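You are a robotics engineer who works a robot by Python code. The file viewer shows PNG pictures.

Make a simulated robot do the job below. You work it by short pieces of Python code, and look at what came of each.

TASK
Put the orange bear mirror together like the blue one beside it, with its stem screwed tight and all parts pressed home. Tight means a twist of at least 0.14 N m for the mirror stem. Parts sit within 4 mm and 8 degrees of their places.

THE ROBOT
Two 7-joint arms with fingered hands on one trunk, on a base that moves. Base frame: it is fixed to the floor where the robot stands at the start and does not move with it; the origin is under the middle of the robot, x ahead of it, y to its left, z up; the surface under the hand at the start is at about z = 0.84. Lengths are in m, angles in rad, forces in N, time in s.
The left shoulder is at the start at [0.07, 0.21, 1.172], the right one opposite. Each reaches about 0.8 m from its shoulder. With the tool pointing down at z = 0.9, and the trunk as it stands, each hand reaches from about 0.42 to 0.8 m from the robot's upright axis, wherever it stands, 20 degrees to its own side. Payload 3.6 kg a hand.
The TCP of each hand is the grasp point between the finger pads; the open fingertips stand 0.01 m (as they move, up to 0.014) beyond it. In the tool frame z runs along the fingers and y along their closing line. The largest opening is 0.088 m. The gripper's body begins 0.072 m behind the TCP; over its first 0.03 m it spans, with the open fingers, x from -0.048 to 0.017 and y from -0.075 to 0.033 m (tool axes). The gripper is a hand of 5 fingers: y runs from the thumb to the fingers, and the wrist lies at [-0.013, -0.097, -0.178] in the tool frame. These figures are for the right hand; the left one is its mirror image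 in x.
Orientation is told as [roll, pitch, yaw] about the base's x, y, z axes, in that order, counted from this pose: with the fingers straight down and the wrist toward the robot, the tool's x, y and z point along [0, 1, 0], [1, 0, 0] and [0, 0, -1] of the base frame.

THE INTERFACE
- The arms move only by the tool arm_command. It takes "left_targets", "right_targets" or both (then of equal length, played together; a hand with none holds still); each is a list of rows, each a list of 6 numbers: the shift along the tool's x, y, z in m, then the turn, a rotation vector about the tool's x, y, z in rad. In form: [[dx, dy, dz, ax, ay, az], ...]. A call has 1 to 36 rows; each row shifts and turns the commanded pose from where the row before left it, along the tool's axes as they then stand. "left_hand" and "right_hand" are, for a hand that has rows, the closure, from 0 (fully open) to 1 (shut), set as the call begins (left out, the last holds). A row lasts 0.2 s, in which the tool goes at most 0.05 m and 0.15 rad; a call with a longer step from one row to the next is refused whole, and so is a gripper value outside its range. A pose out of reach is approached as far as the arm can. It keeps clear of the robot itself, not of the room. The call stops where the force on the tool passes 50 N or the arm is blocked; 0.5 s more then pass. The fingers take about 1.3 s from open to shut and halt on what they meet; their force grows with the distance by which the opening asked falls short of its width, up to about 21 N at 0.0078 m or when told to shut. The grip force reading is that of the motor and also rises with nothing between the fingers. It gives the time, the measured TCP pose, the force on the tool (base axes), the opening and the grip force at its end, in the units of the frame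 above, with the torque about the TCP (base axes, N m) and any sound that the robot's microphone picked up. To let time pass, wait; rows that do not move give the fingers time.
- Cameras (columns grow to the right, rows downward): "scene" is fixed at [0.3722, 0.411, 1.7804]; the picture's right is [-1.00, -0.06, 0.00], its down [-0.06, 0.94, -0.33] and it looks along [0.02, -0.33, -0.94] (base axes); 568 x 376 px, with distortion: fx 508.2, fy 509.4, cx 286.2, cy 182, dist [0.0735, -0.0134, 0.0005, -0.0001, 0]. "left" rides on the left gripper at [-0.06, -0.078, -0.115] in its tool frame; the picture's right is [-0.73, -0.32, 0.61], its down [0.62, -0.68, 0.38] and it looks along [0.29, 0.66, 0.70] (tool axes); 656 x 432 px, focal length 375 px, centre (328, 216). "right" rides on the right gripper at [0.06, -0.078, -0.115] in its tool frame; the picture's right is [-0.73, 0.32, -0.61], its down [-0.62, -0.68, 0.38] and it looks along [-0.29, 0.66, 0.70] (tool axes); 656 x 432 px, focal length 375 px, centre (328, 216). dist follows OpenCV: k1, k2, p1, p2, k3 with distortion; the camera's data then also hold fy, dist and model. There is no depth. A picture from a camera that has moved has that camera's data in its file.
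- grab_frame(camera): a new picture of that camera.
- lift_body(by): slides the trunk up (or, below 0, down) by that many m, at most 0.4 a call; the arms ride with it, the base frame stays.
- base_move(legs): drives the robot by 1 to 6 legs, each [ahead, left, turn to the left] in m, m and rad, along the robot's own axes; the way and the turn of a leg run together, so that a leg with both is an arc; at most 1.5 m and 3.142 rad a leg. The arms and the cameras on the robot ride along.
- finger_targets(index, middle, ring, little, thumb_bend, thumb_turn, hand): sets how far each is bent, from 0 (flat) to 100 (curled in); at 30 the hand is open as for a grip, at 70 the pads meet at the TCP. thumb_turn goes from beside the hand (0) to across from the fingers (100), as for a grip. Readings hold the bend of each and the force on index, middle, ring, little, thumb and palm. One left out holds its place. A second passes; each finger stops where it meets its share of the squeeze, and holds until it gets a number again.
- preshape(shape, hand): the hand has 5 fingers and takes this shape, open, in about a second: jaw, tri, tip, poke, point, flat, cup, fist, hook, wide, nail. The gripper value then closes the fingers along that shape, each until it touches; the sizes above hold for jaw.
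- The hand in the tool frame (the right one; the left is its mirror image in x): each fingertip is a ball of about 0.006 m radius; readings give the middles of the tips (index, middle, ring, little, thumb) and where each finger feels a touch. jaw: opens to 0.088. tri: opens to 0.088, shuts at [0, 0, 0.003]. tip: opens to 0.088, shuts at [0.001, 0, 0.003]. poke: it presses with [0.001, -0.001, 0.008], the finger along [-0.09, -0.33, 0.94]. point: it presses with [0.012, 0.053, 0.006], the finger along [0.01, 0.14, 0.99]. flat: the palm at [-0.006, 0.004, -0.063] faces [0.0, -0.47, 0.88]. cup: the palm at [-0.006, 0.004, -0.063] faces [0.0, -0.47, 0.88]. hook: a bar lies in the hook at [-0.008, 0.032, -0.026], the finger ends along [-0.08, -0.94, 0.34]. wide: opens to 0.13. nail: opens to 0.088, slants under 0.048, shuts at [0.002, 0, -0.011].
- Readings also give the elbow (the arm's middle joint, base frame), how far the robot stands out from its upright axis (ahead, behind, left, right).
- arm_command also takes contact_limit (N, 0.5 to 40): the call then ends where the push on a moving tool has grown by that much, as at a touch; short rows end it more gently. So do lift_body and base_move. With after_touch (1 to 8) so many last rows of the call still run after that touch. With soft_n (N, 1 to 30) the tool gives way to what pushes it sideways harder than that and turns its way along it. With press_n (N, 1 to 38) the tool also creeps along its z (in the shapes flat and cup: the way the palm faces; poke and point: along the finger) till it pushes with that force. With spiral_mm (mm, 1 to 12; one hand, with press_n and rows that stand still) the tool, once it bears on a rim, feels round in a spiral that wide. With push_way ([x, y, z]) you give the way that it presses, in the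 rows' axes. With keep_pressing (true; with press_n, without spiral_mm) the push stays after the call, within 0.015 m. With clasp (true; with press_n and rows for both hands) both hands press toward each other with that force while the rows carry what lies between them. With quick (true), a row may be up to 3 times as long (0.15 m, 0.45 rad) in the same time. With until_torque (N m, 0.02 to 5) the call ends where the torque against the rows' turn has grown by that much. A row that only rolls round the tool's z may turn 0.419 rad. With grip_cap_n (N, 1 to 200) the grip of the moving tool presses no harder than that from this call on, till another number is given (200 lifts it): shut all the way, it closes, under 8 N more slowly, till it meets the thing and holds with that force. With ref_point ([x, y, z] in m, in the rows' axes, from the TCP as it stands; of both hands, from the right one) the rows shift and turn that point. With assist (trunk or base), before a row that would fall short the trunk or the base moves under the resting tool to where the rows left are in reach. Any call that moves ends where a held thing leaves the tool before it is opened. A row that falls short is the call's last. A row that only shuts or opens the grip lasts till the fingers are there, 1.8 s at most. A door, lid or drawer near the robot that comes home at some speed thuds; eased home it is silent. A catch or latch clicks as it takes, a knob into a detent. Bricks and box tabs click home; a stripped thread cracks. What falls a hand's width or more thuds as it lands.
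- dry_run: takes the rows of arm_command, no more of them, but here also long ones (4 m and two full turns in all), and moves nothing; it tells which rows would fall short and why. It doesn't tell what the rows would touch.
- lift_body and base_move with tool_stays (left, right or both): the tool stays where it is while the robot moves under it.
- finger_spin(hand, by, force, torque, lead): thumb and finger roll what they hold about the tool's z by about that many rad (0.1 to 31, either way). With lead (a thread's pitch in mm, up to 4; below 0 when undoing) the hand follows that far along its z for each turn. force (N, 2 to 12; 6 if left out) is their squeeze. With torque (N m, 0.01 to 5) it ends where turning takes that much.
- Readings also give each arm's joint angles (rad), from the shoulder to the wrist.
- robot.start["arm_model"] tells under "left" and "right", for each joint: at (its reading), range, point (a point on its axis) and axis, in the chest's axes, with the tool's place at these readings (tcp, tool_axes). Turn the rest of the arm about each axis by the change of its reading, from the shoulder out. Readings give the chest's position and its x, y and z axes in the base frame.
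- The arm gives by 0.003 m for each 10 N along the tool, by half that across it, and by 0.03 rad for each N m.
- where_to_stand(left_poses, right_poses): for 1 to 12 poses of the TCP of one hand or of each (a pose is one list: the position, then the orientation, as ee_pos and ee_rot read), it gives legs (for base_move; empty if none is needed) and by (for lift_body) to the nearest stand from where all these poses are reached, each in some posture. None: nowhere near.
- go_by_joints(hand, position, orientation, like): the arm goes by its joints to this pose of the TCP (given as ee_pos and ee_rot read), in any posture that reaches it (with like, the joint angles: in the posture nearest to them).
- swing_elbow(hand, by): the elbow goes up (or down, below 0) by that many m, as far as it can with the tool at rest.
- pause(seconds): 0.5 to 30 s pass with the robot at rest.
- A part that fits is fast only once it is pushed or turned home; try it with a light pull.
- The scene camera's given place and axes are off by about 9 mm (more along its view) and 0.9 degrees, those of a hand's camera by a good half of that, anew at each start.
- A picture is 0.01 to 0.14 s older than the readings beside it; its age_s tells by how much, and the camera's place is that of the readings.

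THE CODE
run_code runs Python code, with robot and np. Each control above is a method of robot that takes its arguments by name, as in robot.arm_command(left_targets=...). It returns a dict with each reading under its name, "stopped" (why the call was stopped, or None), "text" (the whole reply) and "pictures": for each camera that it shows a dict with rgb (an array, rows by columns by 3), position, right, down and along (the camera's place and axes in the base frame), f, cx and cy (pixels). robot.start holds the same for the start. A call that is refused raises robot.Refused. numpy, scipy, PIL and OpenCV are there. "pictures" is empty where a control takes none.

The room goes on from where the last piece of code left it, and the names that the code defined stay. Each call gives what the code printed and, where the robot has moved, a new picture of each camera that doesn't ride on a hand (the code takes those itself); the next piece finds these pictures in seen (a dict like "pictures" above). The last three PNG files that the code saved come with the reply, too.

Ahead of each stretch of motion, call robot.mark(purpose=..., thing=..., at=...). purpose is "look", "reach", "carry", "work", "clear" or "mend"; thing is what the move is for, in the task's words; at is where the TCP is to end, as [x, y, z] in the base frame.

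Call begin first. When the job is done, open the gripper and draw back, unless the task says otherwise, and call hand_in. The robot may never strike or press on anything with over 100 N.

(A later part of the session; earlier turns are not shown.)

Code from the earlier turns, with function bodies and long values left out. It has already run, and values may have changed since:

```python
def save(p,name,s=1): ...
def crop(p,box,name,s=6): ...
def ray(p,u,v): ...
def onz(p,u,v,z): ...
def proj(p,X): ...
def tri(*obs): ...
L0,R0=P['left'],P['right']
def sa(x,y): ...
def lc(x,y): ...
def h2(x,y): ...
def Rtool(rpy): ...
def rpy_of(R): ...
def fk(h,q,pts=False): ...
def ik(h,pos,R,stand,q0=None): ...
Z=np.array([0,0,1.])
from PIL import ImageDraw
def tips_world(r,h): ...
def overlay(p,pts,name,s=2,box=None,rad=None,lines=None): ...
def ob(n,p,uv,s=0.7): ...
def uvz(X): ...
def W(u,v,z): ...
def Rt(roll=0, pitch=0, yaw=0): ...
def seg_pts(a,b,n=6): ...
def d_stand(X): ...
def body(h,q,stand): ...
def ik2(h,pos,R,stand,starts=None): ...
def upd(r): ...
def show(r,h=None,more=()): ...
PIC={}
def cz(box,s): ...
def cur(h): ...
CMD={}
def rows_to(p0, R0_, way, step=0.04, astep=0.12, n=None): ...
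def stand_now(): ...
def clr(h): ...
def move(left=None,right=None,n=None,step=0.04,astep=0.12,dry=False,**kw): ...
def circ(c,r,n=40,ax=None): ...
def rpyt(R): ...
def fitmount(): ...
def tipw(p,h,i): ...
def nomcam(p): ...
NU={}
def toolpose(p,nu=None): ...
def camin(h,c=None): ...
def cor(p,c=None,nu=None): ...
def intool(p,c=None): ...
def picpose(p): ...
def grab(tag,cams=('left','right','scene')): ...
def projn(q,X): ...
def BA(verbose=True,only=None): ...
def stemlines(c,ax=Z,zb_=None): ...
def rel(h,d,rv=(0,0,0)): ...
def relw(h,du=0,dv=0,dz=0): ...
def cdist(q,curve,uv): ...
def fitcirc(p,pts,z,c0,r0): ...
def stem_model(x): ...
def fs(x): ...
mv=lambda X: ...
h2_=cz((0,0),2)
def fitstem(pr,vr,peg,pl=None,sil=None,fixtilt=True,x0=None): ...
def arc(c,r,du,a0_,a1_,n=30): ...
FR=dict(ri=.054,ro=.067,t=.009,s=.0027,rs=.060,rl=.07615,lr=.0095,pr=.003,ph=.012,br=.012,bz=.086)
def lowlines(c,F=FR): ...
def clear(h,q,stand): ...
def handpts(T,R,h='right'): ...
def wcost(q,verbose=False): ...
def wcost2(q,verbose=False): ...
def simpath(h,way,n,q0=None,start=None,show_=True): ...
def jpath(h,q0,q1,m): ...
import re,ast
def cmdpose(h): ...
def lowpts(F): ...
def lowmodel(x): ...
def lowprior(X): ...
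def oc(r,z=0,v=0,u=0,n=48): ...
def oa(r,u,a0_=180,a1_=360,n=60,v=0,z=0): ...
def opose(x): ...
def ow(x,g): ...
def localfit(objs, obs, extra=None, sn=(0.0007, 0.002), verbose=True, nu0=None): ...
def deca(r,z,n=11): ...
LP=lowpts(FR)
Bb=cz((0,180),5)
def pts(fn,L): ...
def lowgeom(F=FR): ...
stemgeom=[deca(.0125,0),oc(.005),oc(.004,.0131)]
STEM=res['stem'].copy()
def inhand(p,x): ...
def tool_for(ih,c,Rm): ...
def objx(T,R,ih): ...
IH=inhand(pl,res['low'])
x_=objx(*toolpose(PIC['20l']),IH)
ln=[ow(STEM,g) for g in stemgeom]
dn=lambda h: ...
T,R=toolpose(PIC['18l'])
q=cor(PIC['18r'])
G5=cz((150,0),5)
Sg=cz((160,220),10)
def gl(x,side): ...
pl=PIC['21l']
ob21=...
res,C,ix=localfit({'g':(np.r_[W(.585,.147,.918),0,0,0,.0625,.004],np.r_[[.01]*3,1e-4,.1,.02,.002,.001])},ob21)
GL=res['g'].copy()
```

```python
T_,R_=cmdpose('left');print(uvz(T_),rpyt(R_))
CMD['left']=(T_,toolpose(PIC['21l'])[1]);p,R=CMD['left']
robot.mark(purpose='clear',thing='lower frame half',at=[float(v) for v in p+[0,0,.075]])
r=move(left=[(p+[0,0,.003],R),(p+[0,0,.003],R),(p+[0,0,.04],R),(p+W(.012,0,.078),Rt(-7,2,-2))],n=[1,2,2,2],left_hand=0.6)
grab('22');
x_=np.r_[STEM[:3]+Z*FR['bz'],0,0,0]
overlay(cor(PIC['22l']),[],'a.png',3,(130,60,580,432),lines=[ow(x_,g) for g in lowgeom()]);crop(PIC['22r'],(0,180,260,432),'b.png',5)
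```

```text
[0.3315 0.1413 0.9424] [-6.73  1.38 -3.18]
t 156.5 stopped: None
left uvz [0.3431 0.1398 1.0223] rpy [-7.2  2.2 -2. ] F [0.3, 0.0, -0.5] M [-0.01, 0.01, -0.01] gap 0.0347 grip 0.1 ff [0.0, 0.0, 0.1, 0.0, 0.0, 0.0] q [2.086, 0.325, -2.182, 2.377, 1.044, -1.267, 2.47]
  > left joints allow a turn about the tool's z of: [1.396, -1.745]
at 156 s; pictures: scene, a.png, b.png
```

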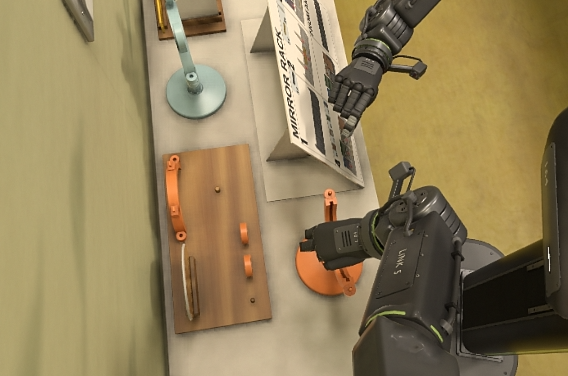

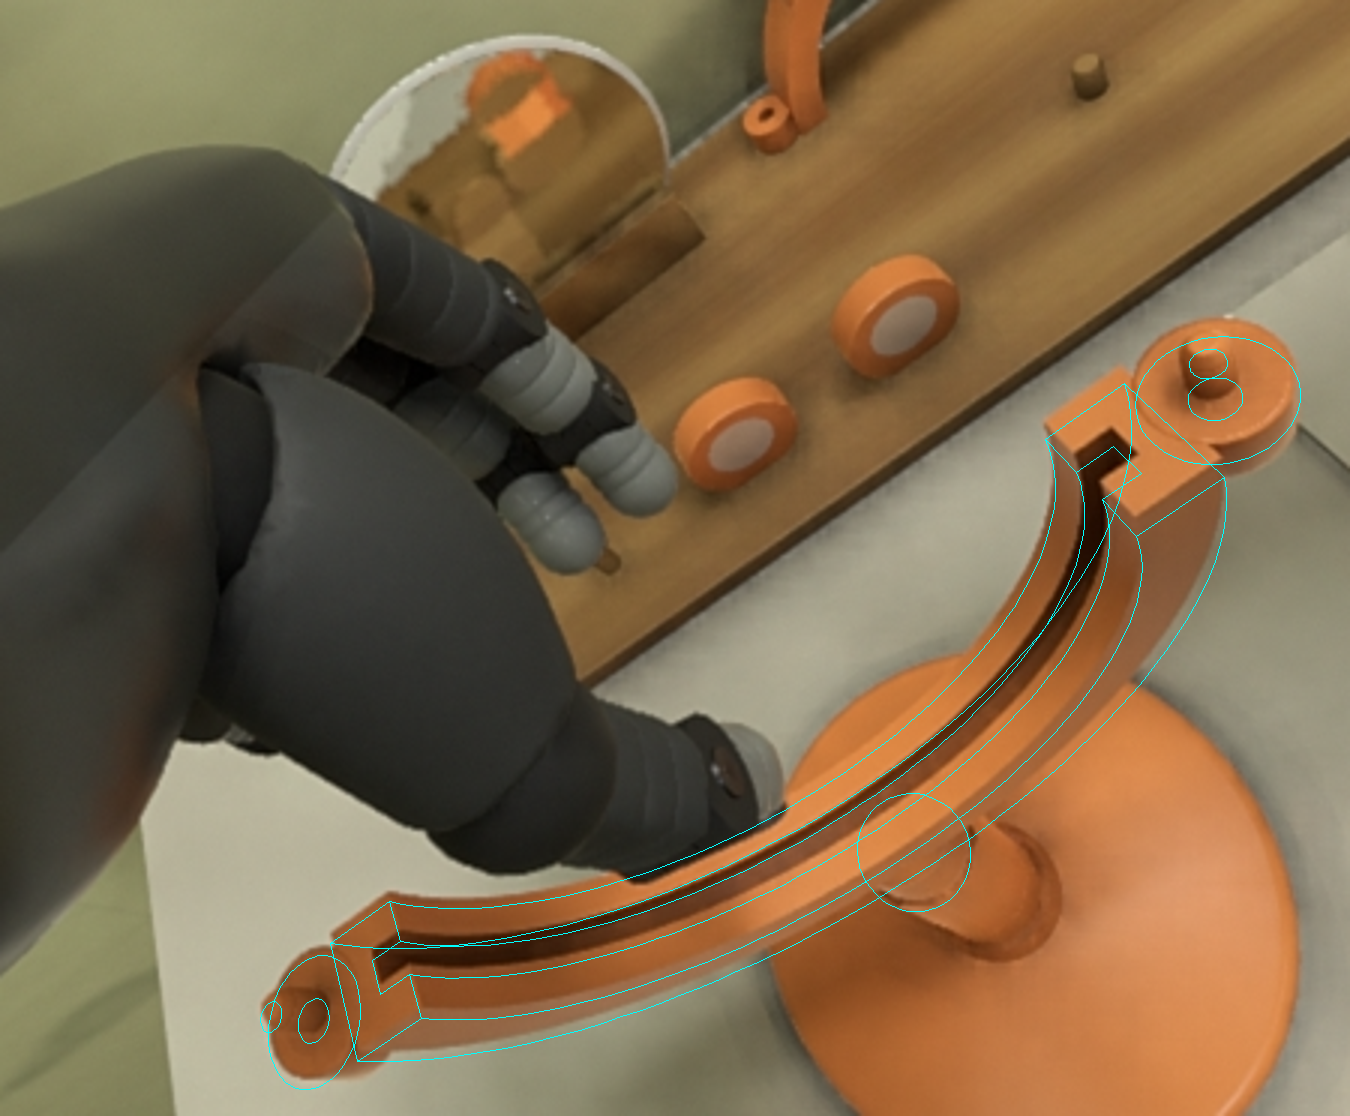

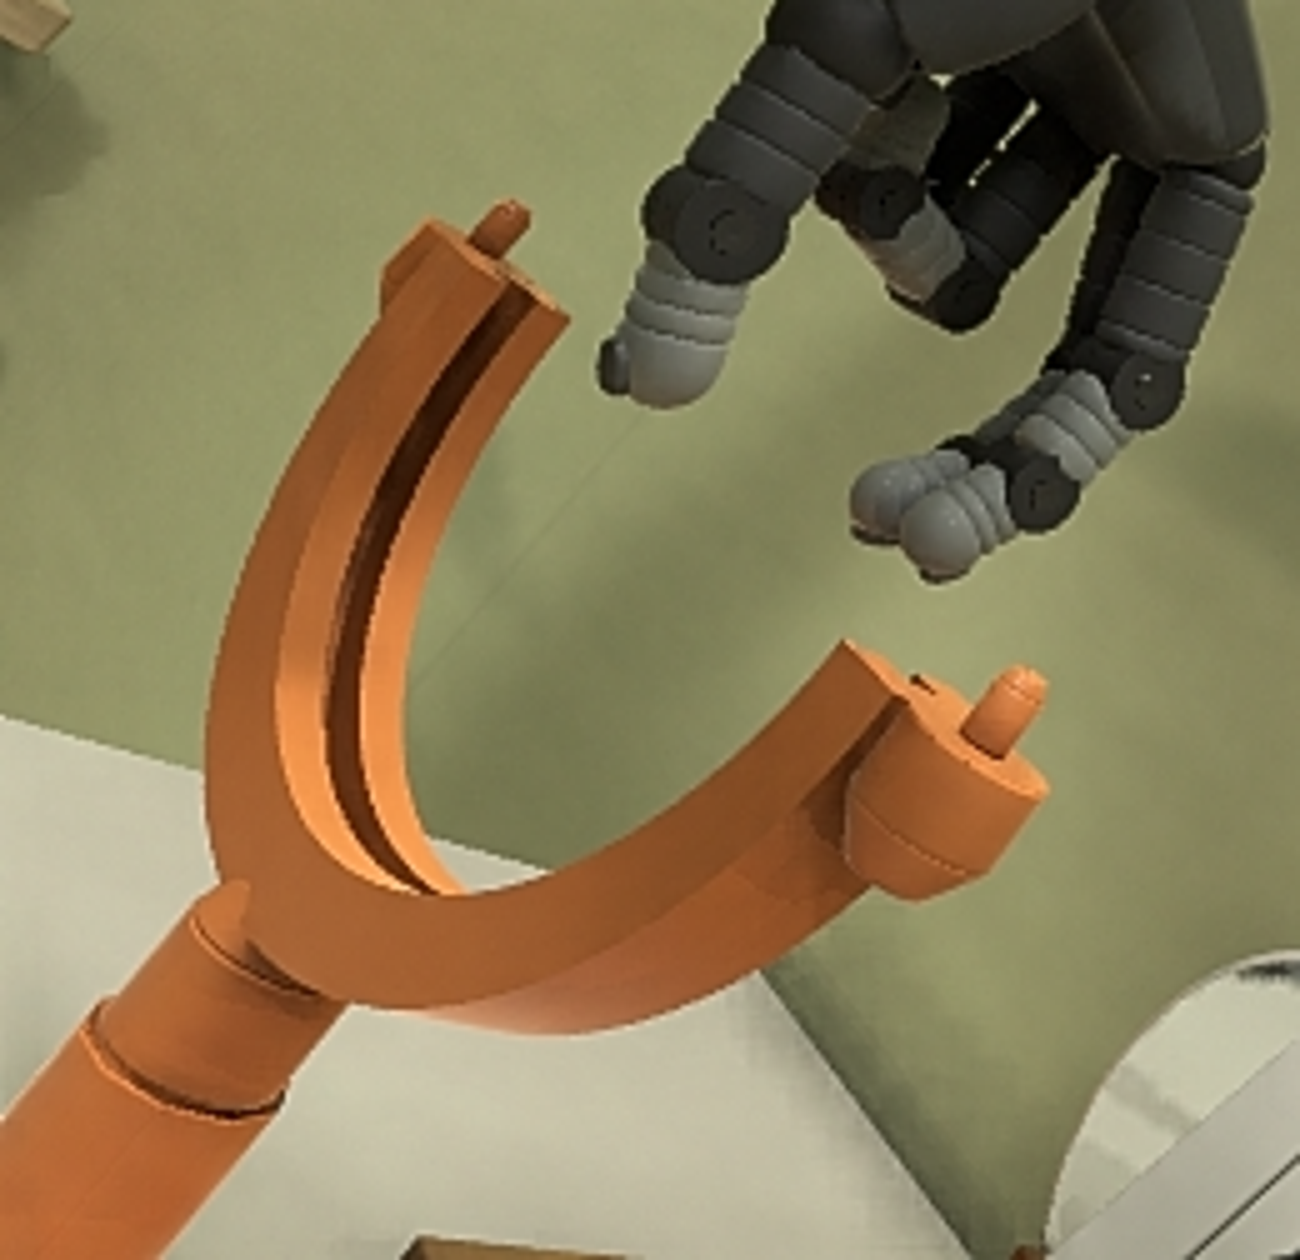

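```python
gtop=W(.579,.148,.975)
robot.mark(purpose='reach',thing='mirror glass',at=[float(v) for v in gtop-Z*.017])
CMD['left']=toolpose(PIC['22l']);RGl=Rt(0,-3,0)
wl=[(W(.45,.145,1.022),Rt(-3,0,-1)),(W(.56,.148,1.008),RGl),(gtop+Z*.018,RGl)];nl=[3,3,2]
o=simpath('left',wl,nl)
r=move(left=wl,n=nl,left_hand=0.68)
grab('23',('left','scene'))
overlay(cor(PIC['23l']),[tipw(PIC['23l'],'left',i) for i in(0,1,4)],'left.png',2,None,.006,[ow(GL,gl(GL,s)) for s in(1,-1)])
crop(PIC['22l'],(460,150,580,250),'a.png',10);crop(PIC['22l'],(200,340,320,432),'b.png',10)
```

```text
[0.38  0.141 1.022] e0.0 [0.18  0.139 0.111] 0.111 [ 2.1  0.4 -2.2  2.3  1.  -1.2  2.3]
[0.415 0.143 1.022] e0.0 [0.164 0.128 0.089] 0.089 [ 2.1  0.4 -2.3  2.2  1.1 -1.2  2.2]
[0.45  0.145 1.022] e0.0 [0.153 0.123 0.076] 0.076 [ 2.1  0.4 -2.3  2.1  1.1 -1.1  2.1]
[0.487 0.146 1.017] e0.0 [0.144 0.123 0.072] 0.072 [ 2.   0.4 -2.3  2.   1.1 -1.1  2. ]
[0.523 0.147 1.013] e0.0 [0.142 0.124 0.073] 0.073 [ 2.   0.4 -2.3  1.8  1.1 -1.1  1.9]
[0.56  0.148 1.008] e0.0 [0.146 0.128 0.086] 0.086 [ 1.9  0.4 -2.3  1.7  1.1 -1.   1.8]
[0.57  0.148 1.   ] e0.0 [0.146 0.128 0.09 ] 0.09 [ 1.9  0.4 -2.3  1.6  1.1 -1.   1.8]
[0.579 0.148 0.993] e0.0 [0.147 0.129 0.095] 0.095 [ 1.9  0.4 -2.2  1.6  1.1 -1.   1.8]
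t 158.6 stopped: None
left uvz [0.5787 0.1509 0.9905] rpy [ 0.6 -2.8  0.1] F [0.6, 0.0, 0.3] M [0.01, -0.02, 0.01] gap 0.027 grip 0.1 ff [0.0, 0.0, 0.0, 0.1, 0.0, 0.1] q [1.843, 0.426, -2.166, 1.614, 1.035, -1.084, 1.735]
  > left joints allow a turn about the tool's z of: [0.873, -1.047]
at 159 s; pictures: scene, left.png, a.png, b.png
```

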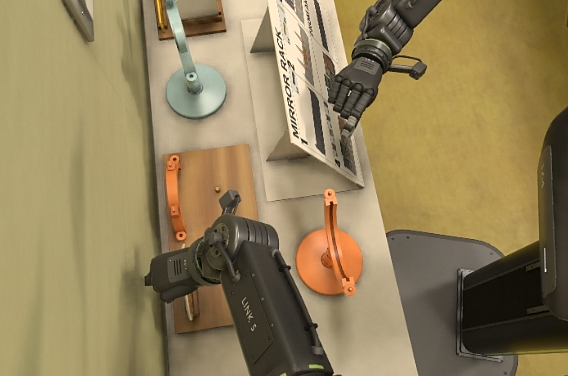

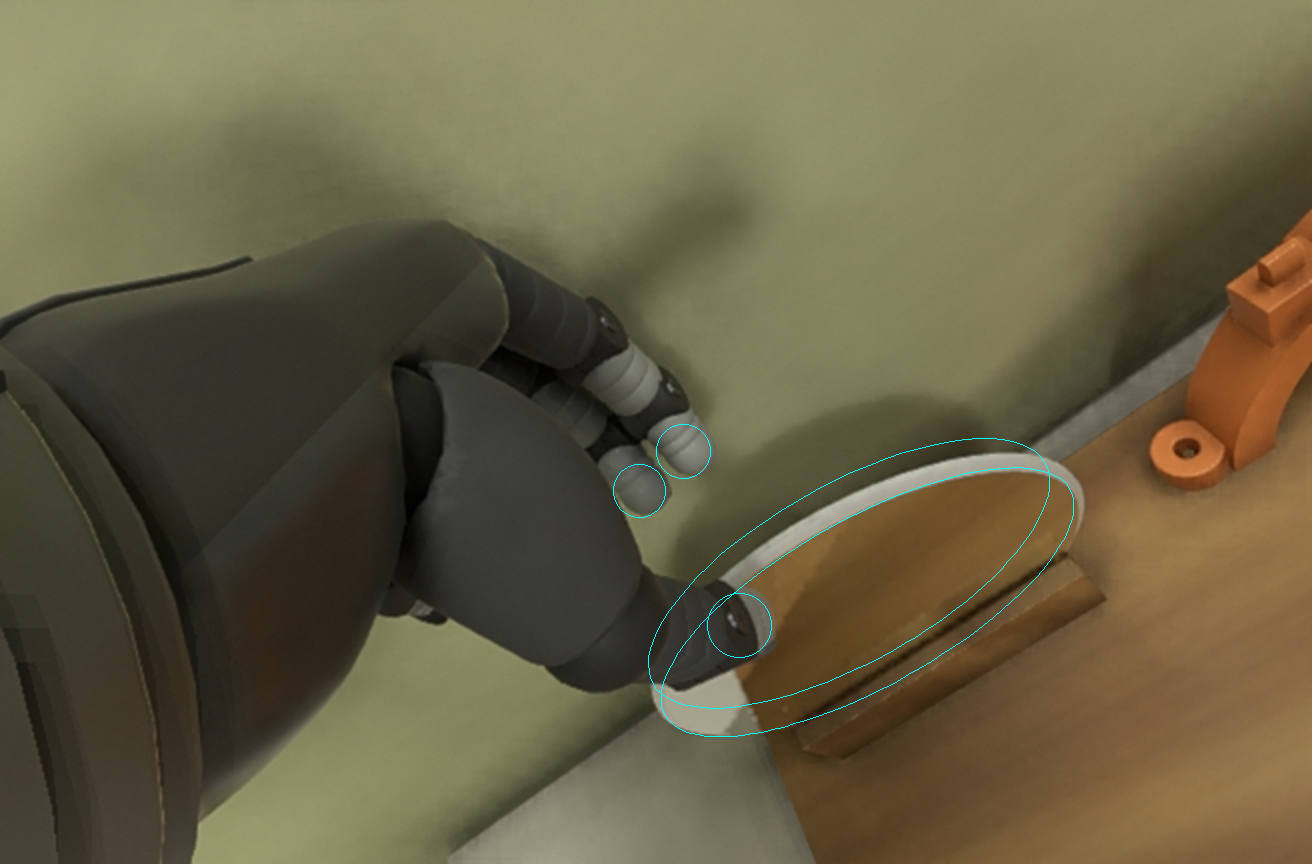

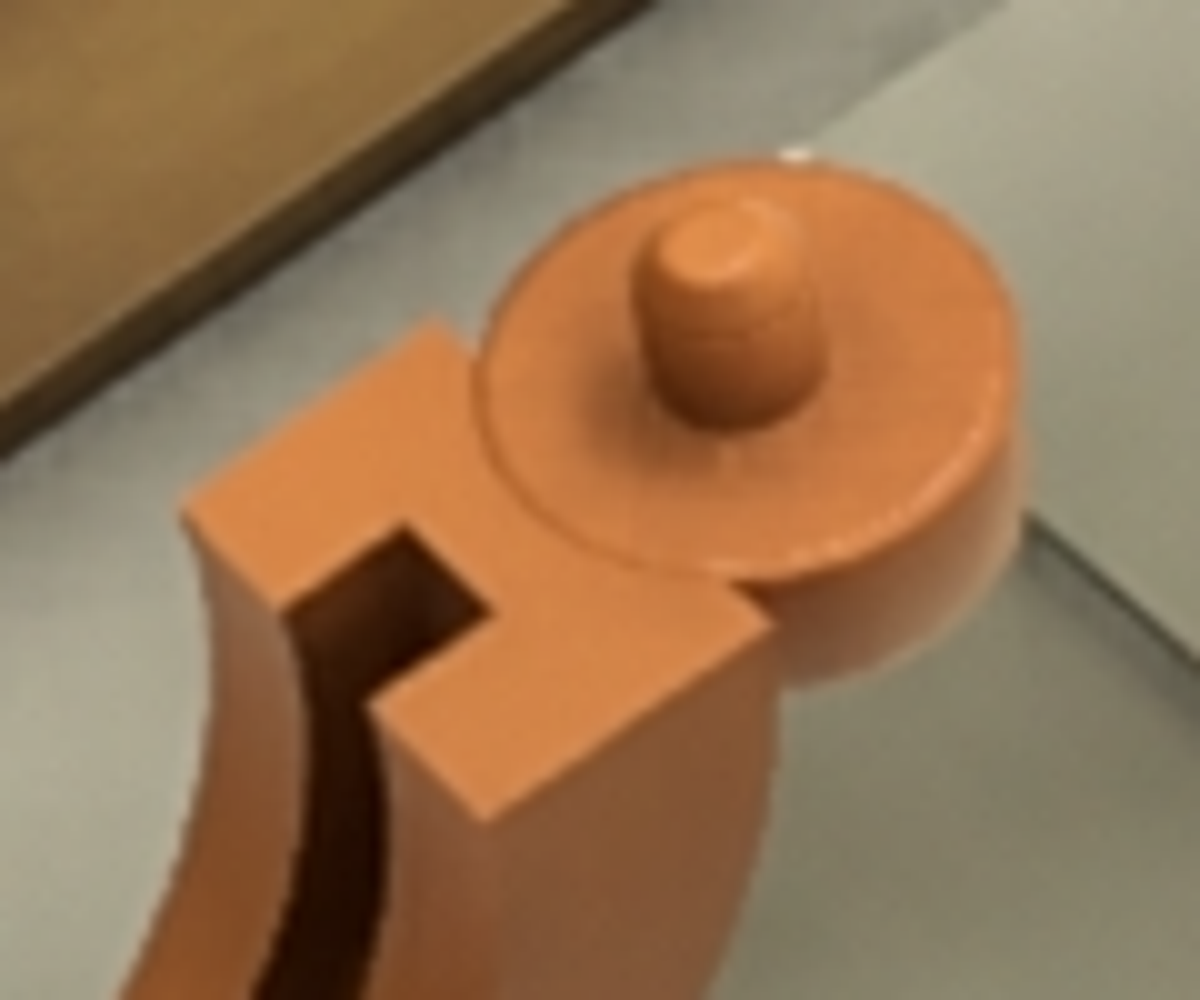

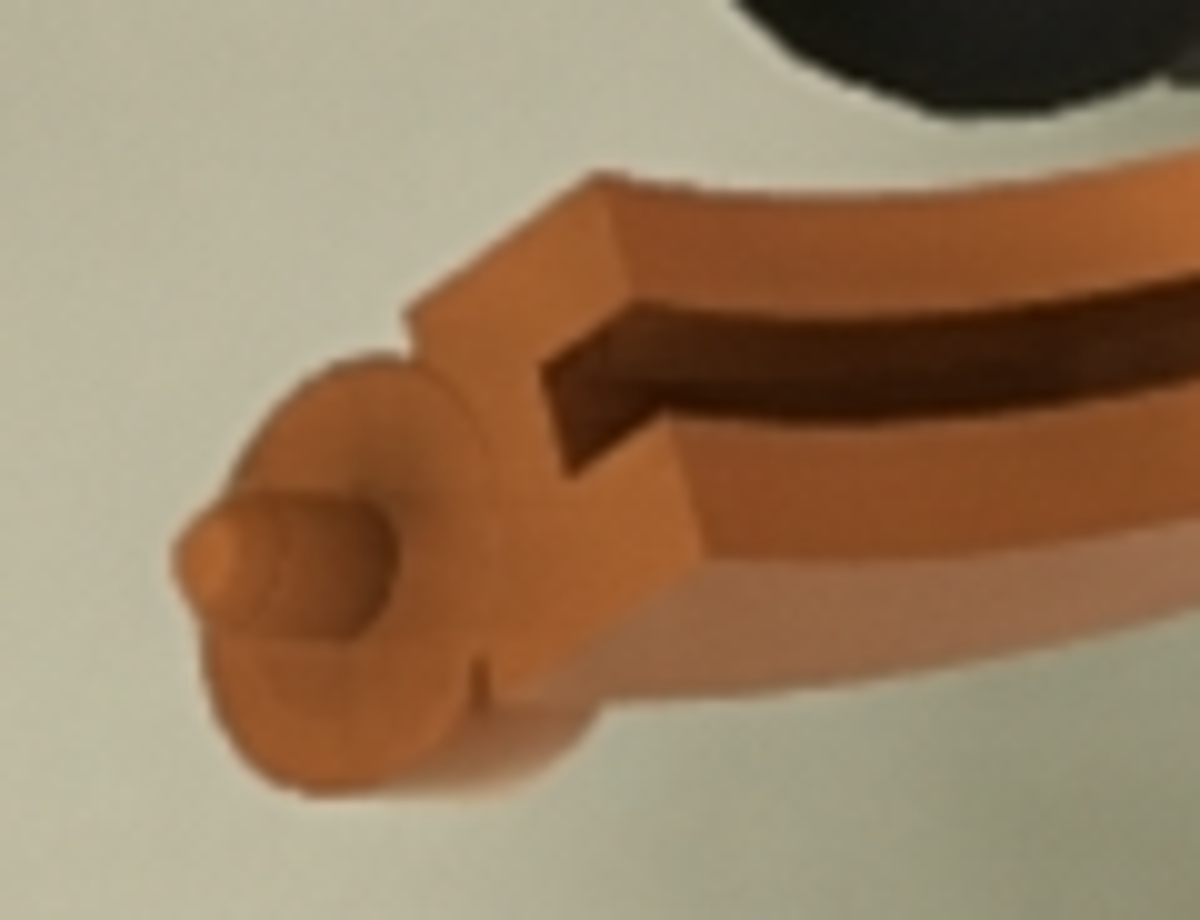

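```python
from scipy.ndimage import map_coordinates,gaussian_filter
def snap(p,px,nrm,w=2.5,minG=6):
    if 'f32' not in p: p['f32']=gaussian_filter(p['rgb'].astype(np.float32),(0.5,0.5,0))
    I=p['f32'];s=np.arange(-w-1,w+1.01,.25);out=[]
    for x,n in zip(px,nrm):
        if not(3<x[0]<I.shape[1]-4 and 3<x[1]<I.shape[0]-4): continue
        tg=np.array([-n[1],n[0]]);prof=0
        for k in(-1,0,1):
            c=x+s[:,None]*n+k*tg;prof=prof+np.stack([map_coordinates(I[...,j],[c[:,1],c[:,0]],order=3 if False else 1) for j in range(3)],1)/3
        g=np.linalg.norm(prof[4:]-prof[:-4],axis=1);ss=s[2:-2];i=int(np.argmax(g))
        if g[i]<minG or i in(0,len(g)-1): continue
        m=(g>0.6*g[i])&(np.abs(ss-ss[i])<1.3);wg=g[m]-0.6*g[i]
        out.append(x+n*(ss[m]@wg/wg.sum()))
    return np.array(out)
def eobs(p,name,x,vis,full=None,w=2.0,sig=.35,step=6,minG=6):
    # vis: visible polyline in the object's frame
    c=projn(cor(p),ow(x,vis));d=np.r_[0,np.cumsum(np.linalg.norm(np.diff(c,axis=0),axis=1))]
    s=np.arange(1.5,d[-1]-1.5,step);f=lambda s:np.c_[np.interp(s,d,c[:,0]),np.interp(s,d,c[:,1])]
    px=f(s);t=f(s+1)-f(s-1);t/=np.linalg.norm(t,axis=1)[:,None]
    e=snap(p,px,np.c_[-t[:,1],t[:,0]],w,minG)
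    if len(e)==0: return []
    return [(p,name,vis if full is None else full,e,sig*max(1,np.sqrt(len(e)/4)))]
def showobs(p,obs,name,s,box,lines=None):
    im=overlay(cor(p),[],None,s,box,lines=lines);d=ImageDraw.Draw(im)
    for o in obs:
        if o[0] is p:
            for u,v in np.atleast_2d(o[3]):
                x,y=(u+.5-box[0])*s,(v+.5-box[1])*s;d.ellipse([x-2,y-2,x+2,y+2],fill=(255,0,255))
    im.save(name)
def gl(x,side,a0_=0,a1_=360,dr=0): return oa(x[6]+dr,side*x[7]/2,a0_,a1_,90)
p3=PIC['23l']
obg=[(p3,'g',lambda x:gl(x,1),pts(h2_,[(730,572),(790,528),(860,490),(940,461),(1000,452)]),.7),(p3,'g',lambda x:gl(x,-1),pts(h2_,[(1084,505),(1079,535),(680,733)]),.7),
     (p3,'g',lambda x:gl(x,-1,dr=-x[8]),pts(h2_,[(745,588),(800,545),(870,506),(940,479),(1010,469),(1058,480),(1074,510)]),.7),
     (PIC['21l'],'g',lambda x:gl(x,1),pts(G5,[(122,200),(180,100),(250,35)]),.7),(PIC['21l'],'g',lambda x:gl(x,-1,dr=-x[8]),pts(G5,[(125,330),(145,225),(200,135),(300,42),(640,30),(720,100),(775,190),(798,280)]),.7),
     (PIC['15s'],'g',lambda x:gl(x,0),pts(Sg,[(234,250),(228,420),(240,620),(270,840),(310,995)]),.5)]
res,C,ix=localfit({'g':(np.r_[W(.582,.147,.915),0,-.04,0,.0625,.004,.001],np.r_[[.01]*3,1e-4,.1,.02,.001,.001,.001])},obg)
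GL=res['g'].copy();gtop=ow(GL,[0,0,GL[6]]);print('top',uvz(gtop))
T,R=toolpose(p3);print('tool',uvz(T),'top in tool',R.T@(gtop-T))
showobs(p3,obg,'a.png',5,(310,210,560,380),[ow(GL,gl(GL,s)) for s in(1,-1)])
# mounted lower half
p2,r2=PIC['22l'],PIC['22r'];a=cz((460,150),10);b=cz((200,340),10)
obl=[(p2,'low',LP[n],a(*xy),.5) for n,xy in dict(fRif=(183,510),fRof=(435,318),fRon=(775,625),fRin=(486,825),sRf=(283,612),sRfo=(405,522),sRno=(497,612),sRn=(369,708),lowR=(712,240)).items()]
obl+=[(p2,'low',LP[n],b(*xy),.5) for n,xy in dict(fLif=(600,173),fLof=(404,315),fLin=(705,555),sLf=(636,301),sLfo=(539,372),sLno=(568,480),sLn=(665,410),lowL=(203,558)).items()]
obl+=[(r2,'low',LP[n],Bb(*xy),.6) for n,xy in dict(fRin=(845,638),lowR=(1030,675),lowL=(517,207),fLif=(571,318)).items()]
NU['22r']=NU['19r']
x0=np.r_[STEM[:3]+Z*FR['bz'],0,0,0];sg=np.r_[.001,.001,.0007,.005,.005,.05]
res,C,ix=localfit({'low':(x0,sg)},obl,verbose=False);x=res['low']
def lowedges_r(p,x,name='low'):
    F=FR;return sum([eobs(p,name,x,oa(r,u,a0_,a1_),oa(r,u)) for r,u,a0_,a1_ in[(F['ro'],-F['t'],295,350),(F['ri'],F['t'],300,357),(F['ri'],F['s'],290,357),(F['ri'],-F['s'],290,357),(F['ri'],-F['t'],183,250),(F['ro'],F['t'],205,240)]],[])
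obe=lowedges_r(r2,x)+sum([eobs(p2,'low',x,oa(r,u,a0_,a1_),oa(r,u)) for r,u,a0_,a1_ in[(FR['ri'],FR['t'],183,270),(FR['ri'],FR['t'],335,357),(FR['ri'],FR['s'],183,357),(FR['ri'],-FR['s'],183,357),(FR['ro'],-FR['t'],190,240),(FR['ro'],-FR['t'],295,345)]],[])
res,C,ix=localfit({'low':(x0,sg)},obl+obe);LOW=res['low'].copy()
showobs(p2,obl+obe,'b.png',3,(130,60,580,432),[ow(LOW,g) for g in lowgeom()]);showobs(r2,obl+obe,'c.png',5,(0,180,260,432),[ow(LOW,g) for g in lowgeom()])
```

```text
cost 11.9
23l[-0.0, 0.0, 0.1, 0.2, 0.5] 23l[0.5, -0.7, 0.0] 23l[1.3, 0.1, -0.4, -0.9, -0.3, -0.2, 0.4] 21l[-0.8, -0.6, -0.2] 21l[-0.2, 0.0, 1.2, 0.5, -0.8, 0.1, 0.1, -0.2] 15s[0.5, 0.1, -0.4, -0.4, -0.0]
g [0.5791 0.1478 0.9118] [ 0.   -3.34  0.35] [0.063  0.0031 0.0029] sd [0.83 0.69 1.27] [0.01 0.41 0.31]
nu {'15s': [-0.8, -0.8, -0.0, -0.0, 0.0, -0.0], '21l': [-0.0, 0.3, -0.1, -0.0, 0.0, 0.0], '23l': [0.5, 0.2, 0.6, 0.0, -0.0, -0.0]}
top [0.5754 0.1477 0.9747]
tool [0.5785 0.1507 0.992 ] top in tool [-0.00312108 -0.00392194  0.01714119]
cost 16.0
22l[-0.6, -0.4] 22l[0.4, -0.0] 22l[-0.3, -0.3] 22l[-0.3, -0.4] 22l[-0.3, 0.1] 22l[-0.1, 0.3] 22l[-0.2, 0.2] 22l[-0.1, -0.5] 22l[0.5, 0.4] 22l[-0.3, -0.2] 22l[-0.3, -0.3] 22l[0.2, 0.2] 22l[-0.1, 0.1] 22l[0.2, -0.3] 22l[0.3, -0.0] 22l[0.1, 0.3] 22l[0.1, -0.0] 22r[-0.5, 0.1] 22r[0.4, -0.0] 22r[0.5, -0.2] 22r[0.3, 0.2] 22r[-0.4, -0.2, -0.2, -0.3, -0.2, -0.1, -0.2, -0.1, -0.1, -0.1, -0.0, -0.0, 0.0, 0.1, 0.1, -0.1] 22r[0.1, 0.1, -0.0, -0.1, -0.0, 0.0, -0.0, 0.1, 0.0, 0.1, 0.1, 0.2, 0.1] 22r[-0.1, -0.1, -0.3, -0.2, -0.0, -0.2, -0.1, -0.0, 0.1, -0.0, 0.2, 0.1, 0.1, 0.2, 0.2] 22r[-0.1, 0.8, 1.5, 1.7, -0.3, -0.1, -0.1, -0.2, -0.2, -0.1, -0.1, 0.0, 0.0, 0.1, 0.1, 0.1] 22r[-0.1, 0.0, -0.1, -0.0, -0.0, 0.0, 0.0, 0.0, 0.0, 0.1, 0.1, -0.1, 0.0, -0.0, -0.2, 0.1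, 1.0] 22r[-0.0, -0.2, 0.0, -0.0, -0.0, -0.0, -0.0, -0.0, -0.1, 0.2] 22l[-0.0, -0.0, -0.0, 0.2, 0.1, -0.1, 0.1, -0.1, -0.0, 0.0, 0.0, -0.0, 0.1, -0.0, 0.2, 0.3, 0.3, 0.3, 0.2, 0.3, 0.2] 22l[0.1, 0.0, 0.1, 0.1, 0.0, 0.1] 22l[-0.1, -0.0, 0.2, 0.0, -0.1, -0.0, -0.0, 0.0, 0.1, 0.1, 0.0, 0.1, 0.0, -0.0, 0.0, 0.1, -0.0, 0.1, -0.0, 0.0, 0.1, 0.1, 0.0, 0.0, -0.1, 0.0, -0.0, 0.0, -0.0, 0.0, -0.0, -0.0, 0.0, -0.1, -0.0, -0.1, 0.0, 0.1, -0.0, 0.0, 0.1, 0.0, 0.0, 0.0, 0.1, 0.2, 0.1, 0.0, 0.2, 0.2] 22l[0.1, 0.2, 0.1, 0.2, -0.0, 0.0, -0.0, 0.1, -0.0, 0.0, -0.0, -0.0, -0.1, -0.1, -0.0, -0.0, -0.1, -0.0, -0.1, -0.1, -0.1, -0.1, -0.1, -0.0, 0.0, -0.1, -0.1, -0.1, -0.2, -0.1, -0.0, -0.1, -0.1, -0.1, -0.1, -0.2, -0.0, -0.1, -0.1, -0.1, -0.1, -0.1, -0.1, -0.2, -0.0, 0.0, 0.0, -0.0, -0.2, -0.0] 22l[0.2, 0.1, 0.1, 0.1, 0.2, 0.1, 0.1, 0.1, 0.0, 0.1, 0.2, -0.1, -0.0, 0.0, -0.1, -0.1] 22l[-0.5, -0.0, -0.1, -0.1, 0.1, 0.1, 0.1, -0.0, 0.1, -0.0, -0.0, 0.0, -0.0, -0.0, 0.0, 0.1, 0.1, 0.1]
low [0.3301 0.1399 1.0103] [-0.02 -0.12  0.53] [] sd [0.48 0.49 0.43] [0.13 0.11 0.1 ]
nu {'22l': [-0.9, 0.5, -0.6, -0.1, 0.0, 0.1], '22r': [0.7, -1.0, -2.0, -0.2, -0.1, -0.2]}
at 159 s; pictures: a.png, b.png, c.png
```

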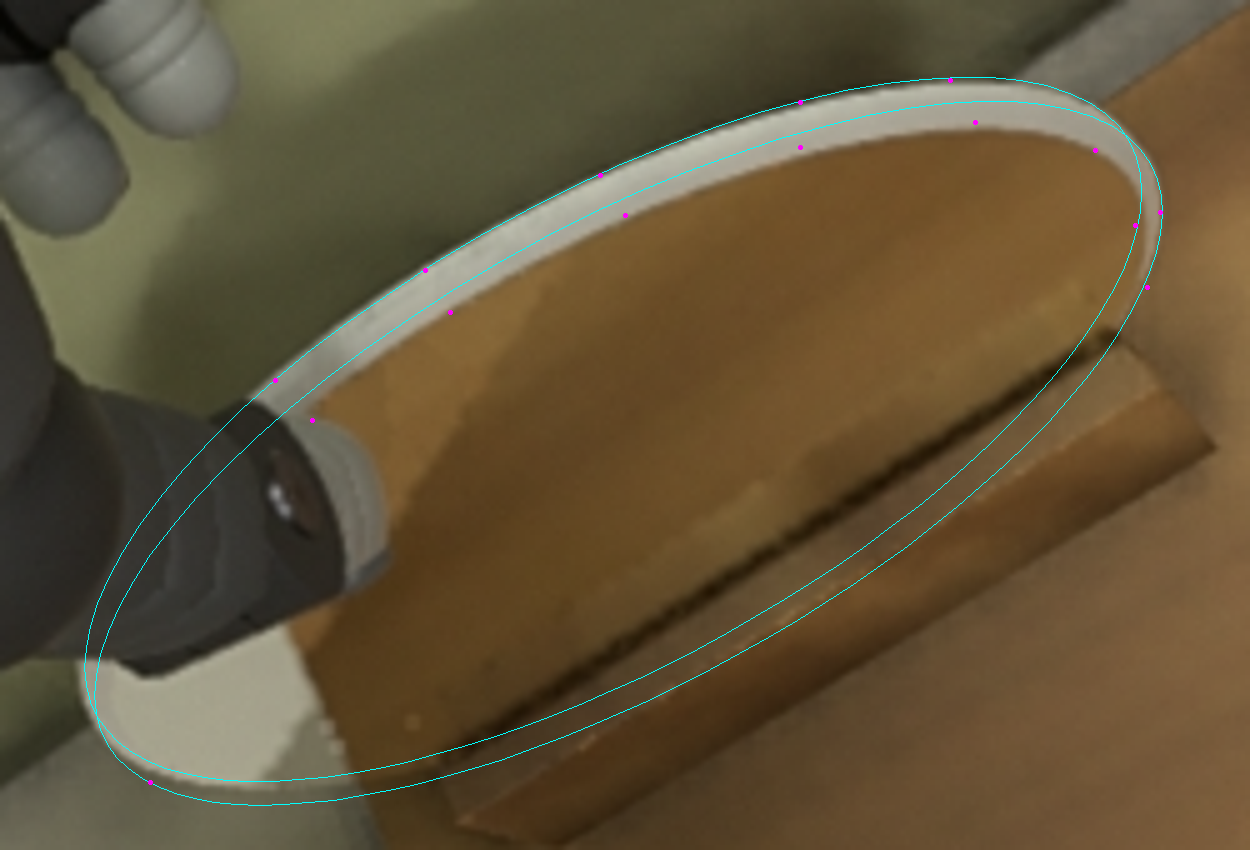

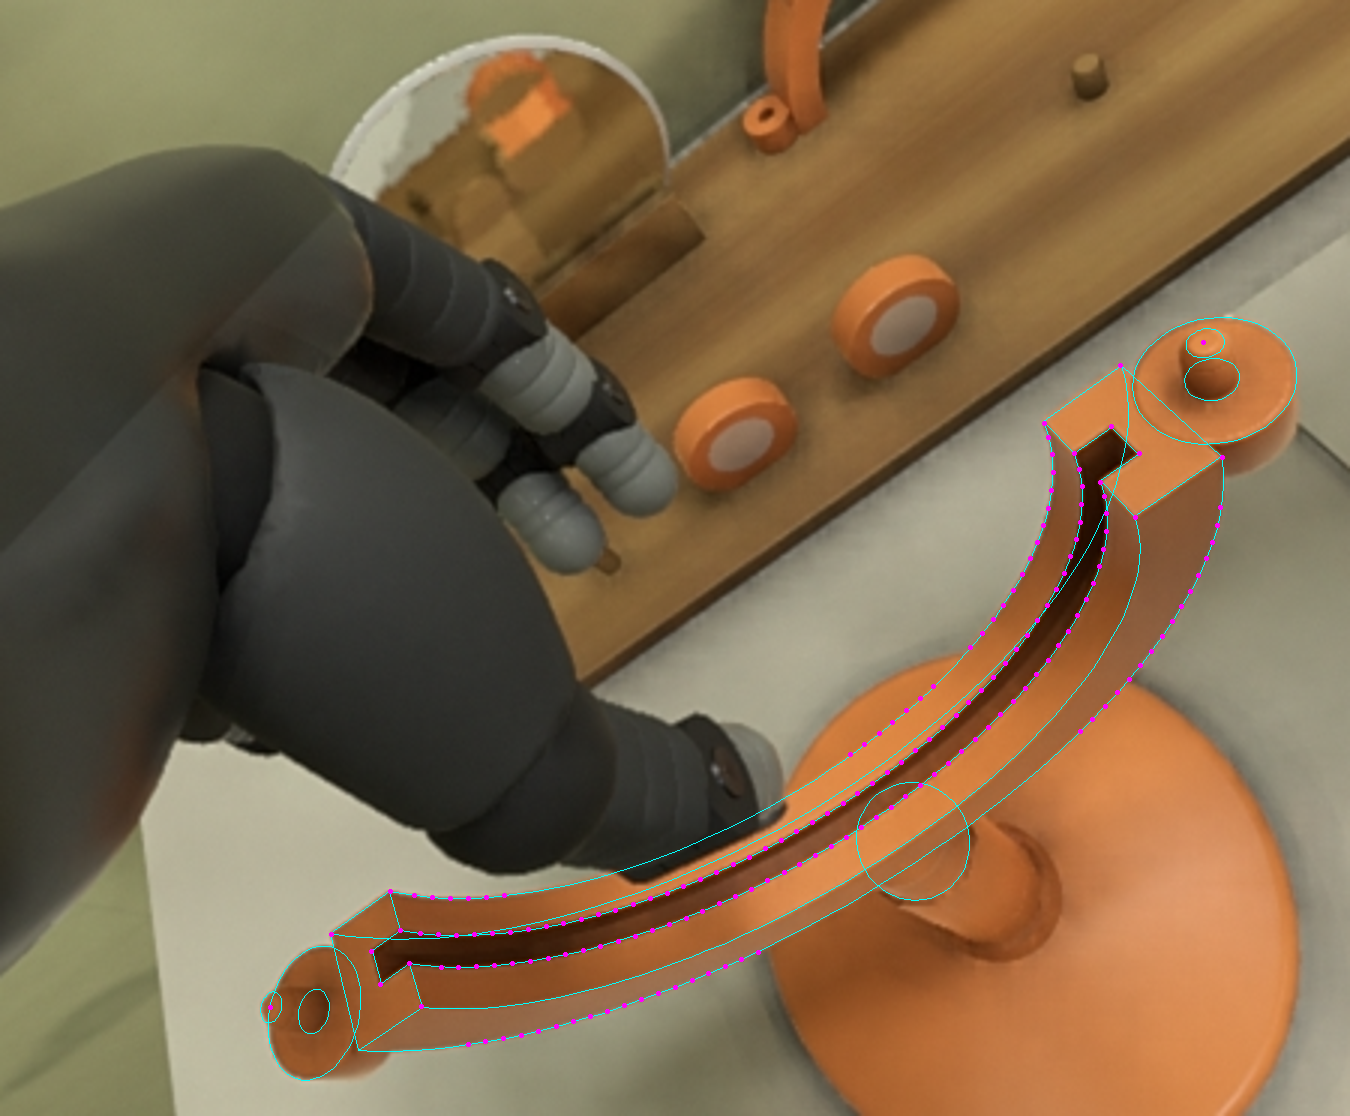

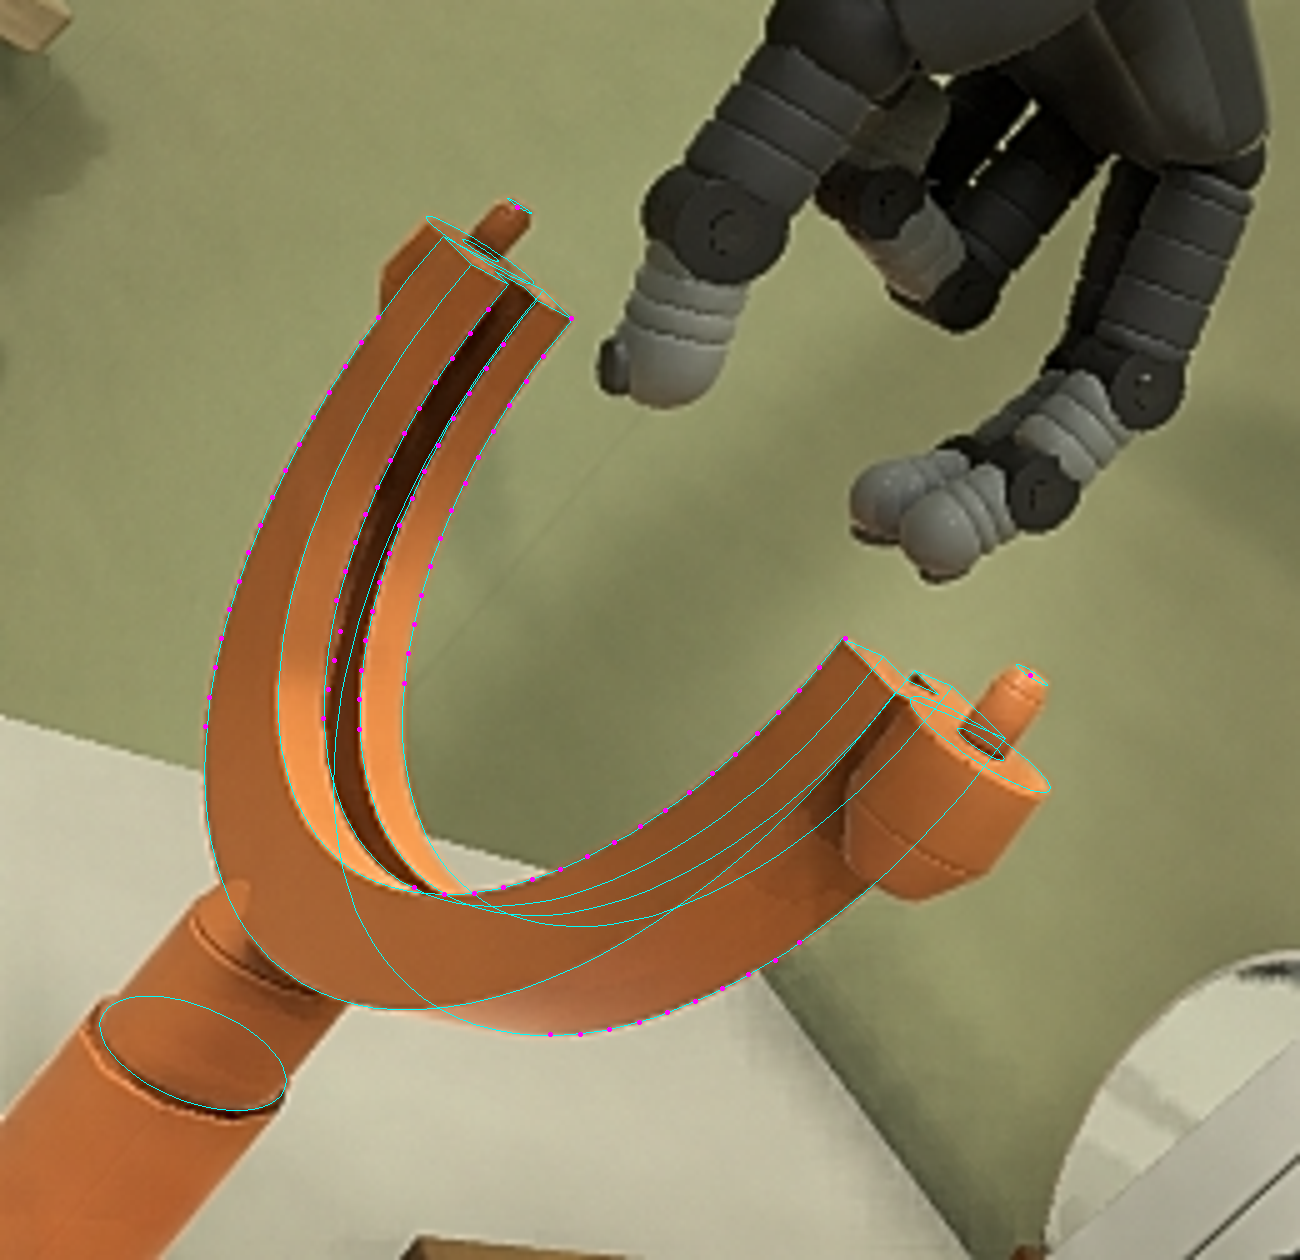

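```python
_lf=localfit
def localfit(objs,obs,verbose=True,**k):
    import io,contextlib
    b=io.StringIO()
    with contextlib.redirect_stdout(b): out=_lf(objs,obs,verbose=True,**k)
    if verbose:
        L=b.getvalue().split('\n')
        L[1]=' '.join('%s:%.1f'%(t,np.sqrt(np.mean(np.square(ast.literal_eval(v))))) for t,v in re.findall(r'(\w+)(\[.*?\])',L[1]))
        print('\n'.join(L).strip())
    return out
CMD['left']=toolpose(p3);c_,Rg=opose(GL)
RGl=Rt(0,-3,0.3);TGl=ow(GL,[0,0,GL[6]-.0175])+RGl[:,1]*.0005
r=move(left=[(TGl+Rg[:,2]*.024,RGl),(TGl,RGl)],n=[2,2])
grab('24',('left',))
r=show(robot.arm_command(left_targets=[[0.]*6],left_hand=1.0,grip_cap_n=10),'left',['left_fingertips'])
grab('25',('left',))
overlay(cor(PIC['24l']),[],'a.png',3,(200,140,600,432),lines=[ow(GL,gl(GL,s)) for s in(1,-1)]);overlay(cor(PIC['25l']),[],'b.png',3,(200,140,600,432),lines=[ow(GL,gl(GL,s)) for s in(1,-1)])
```

```text
t 159.9 stopped: None
left uvz [0.5732 0.1496 0.9554] rpy [ 0.  -3.2  0.6] F [0.2, 0.1, 0.2] M [0.0, -0.01, 0.01] gap 0.027 grip 0.2 ff [0.1, 0.0, 0.0, 0.0, 0.0, 0.0] q [1.765, 0.412, -2.178, 1.602, 0.944, -1.072, 1.815]
  > left joints allow a turn about the tool's z of: [0.873, -1.222]
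t 161.6 stopped: None
left uvz [0.5737 0.1495 0.9552] rpy [ 0.  -3.2  0.8] F [0.2, 0.0, 0.2] M [0.0, -0.04, 0.05] gap 0.0 grip 9.7 ff [9.0, 2.3, 0.0, 0.1, 9.9, 0.0] q [1.765, 0.412, -2.176, 1.602, 0.944, -1.072, 1.817]
  > left_mean force: [0.62, 0.17, 0.31]
  > left_touch: [[-0.0073, 0.0002, 0.0043], [0.0071, -0.0006, 0.003], -, -, [0.0001, -0.0037, 0.0025]]
  > right_mean force: [-0.06, -0.01, 0.13]
  > left joints allow a turn about the tool's z of: [0.873, -1.222]
left_fingertips [[-0.0067, 0.0034, 0.0045], [0.0069, 0.0042, 0.0037], [0.0207, -0.0056, -0.0484], [0.0298, -0.0063, -0.0541], [-0.0002, -0.0086, 0.0028]]
at 162 s; pictures: scene, a.png, b.png
```

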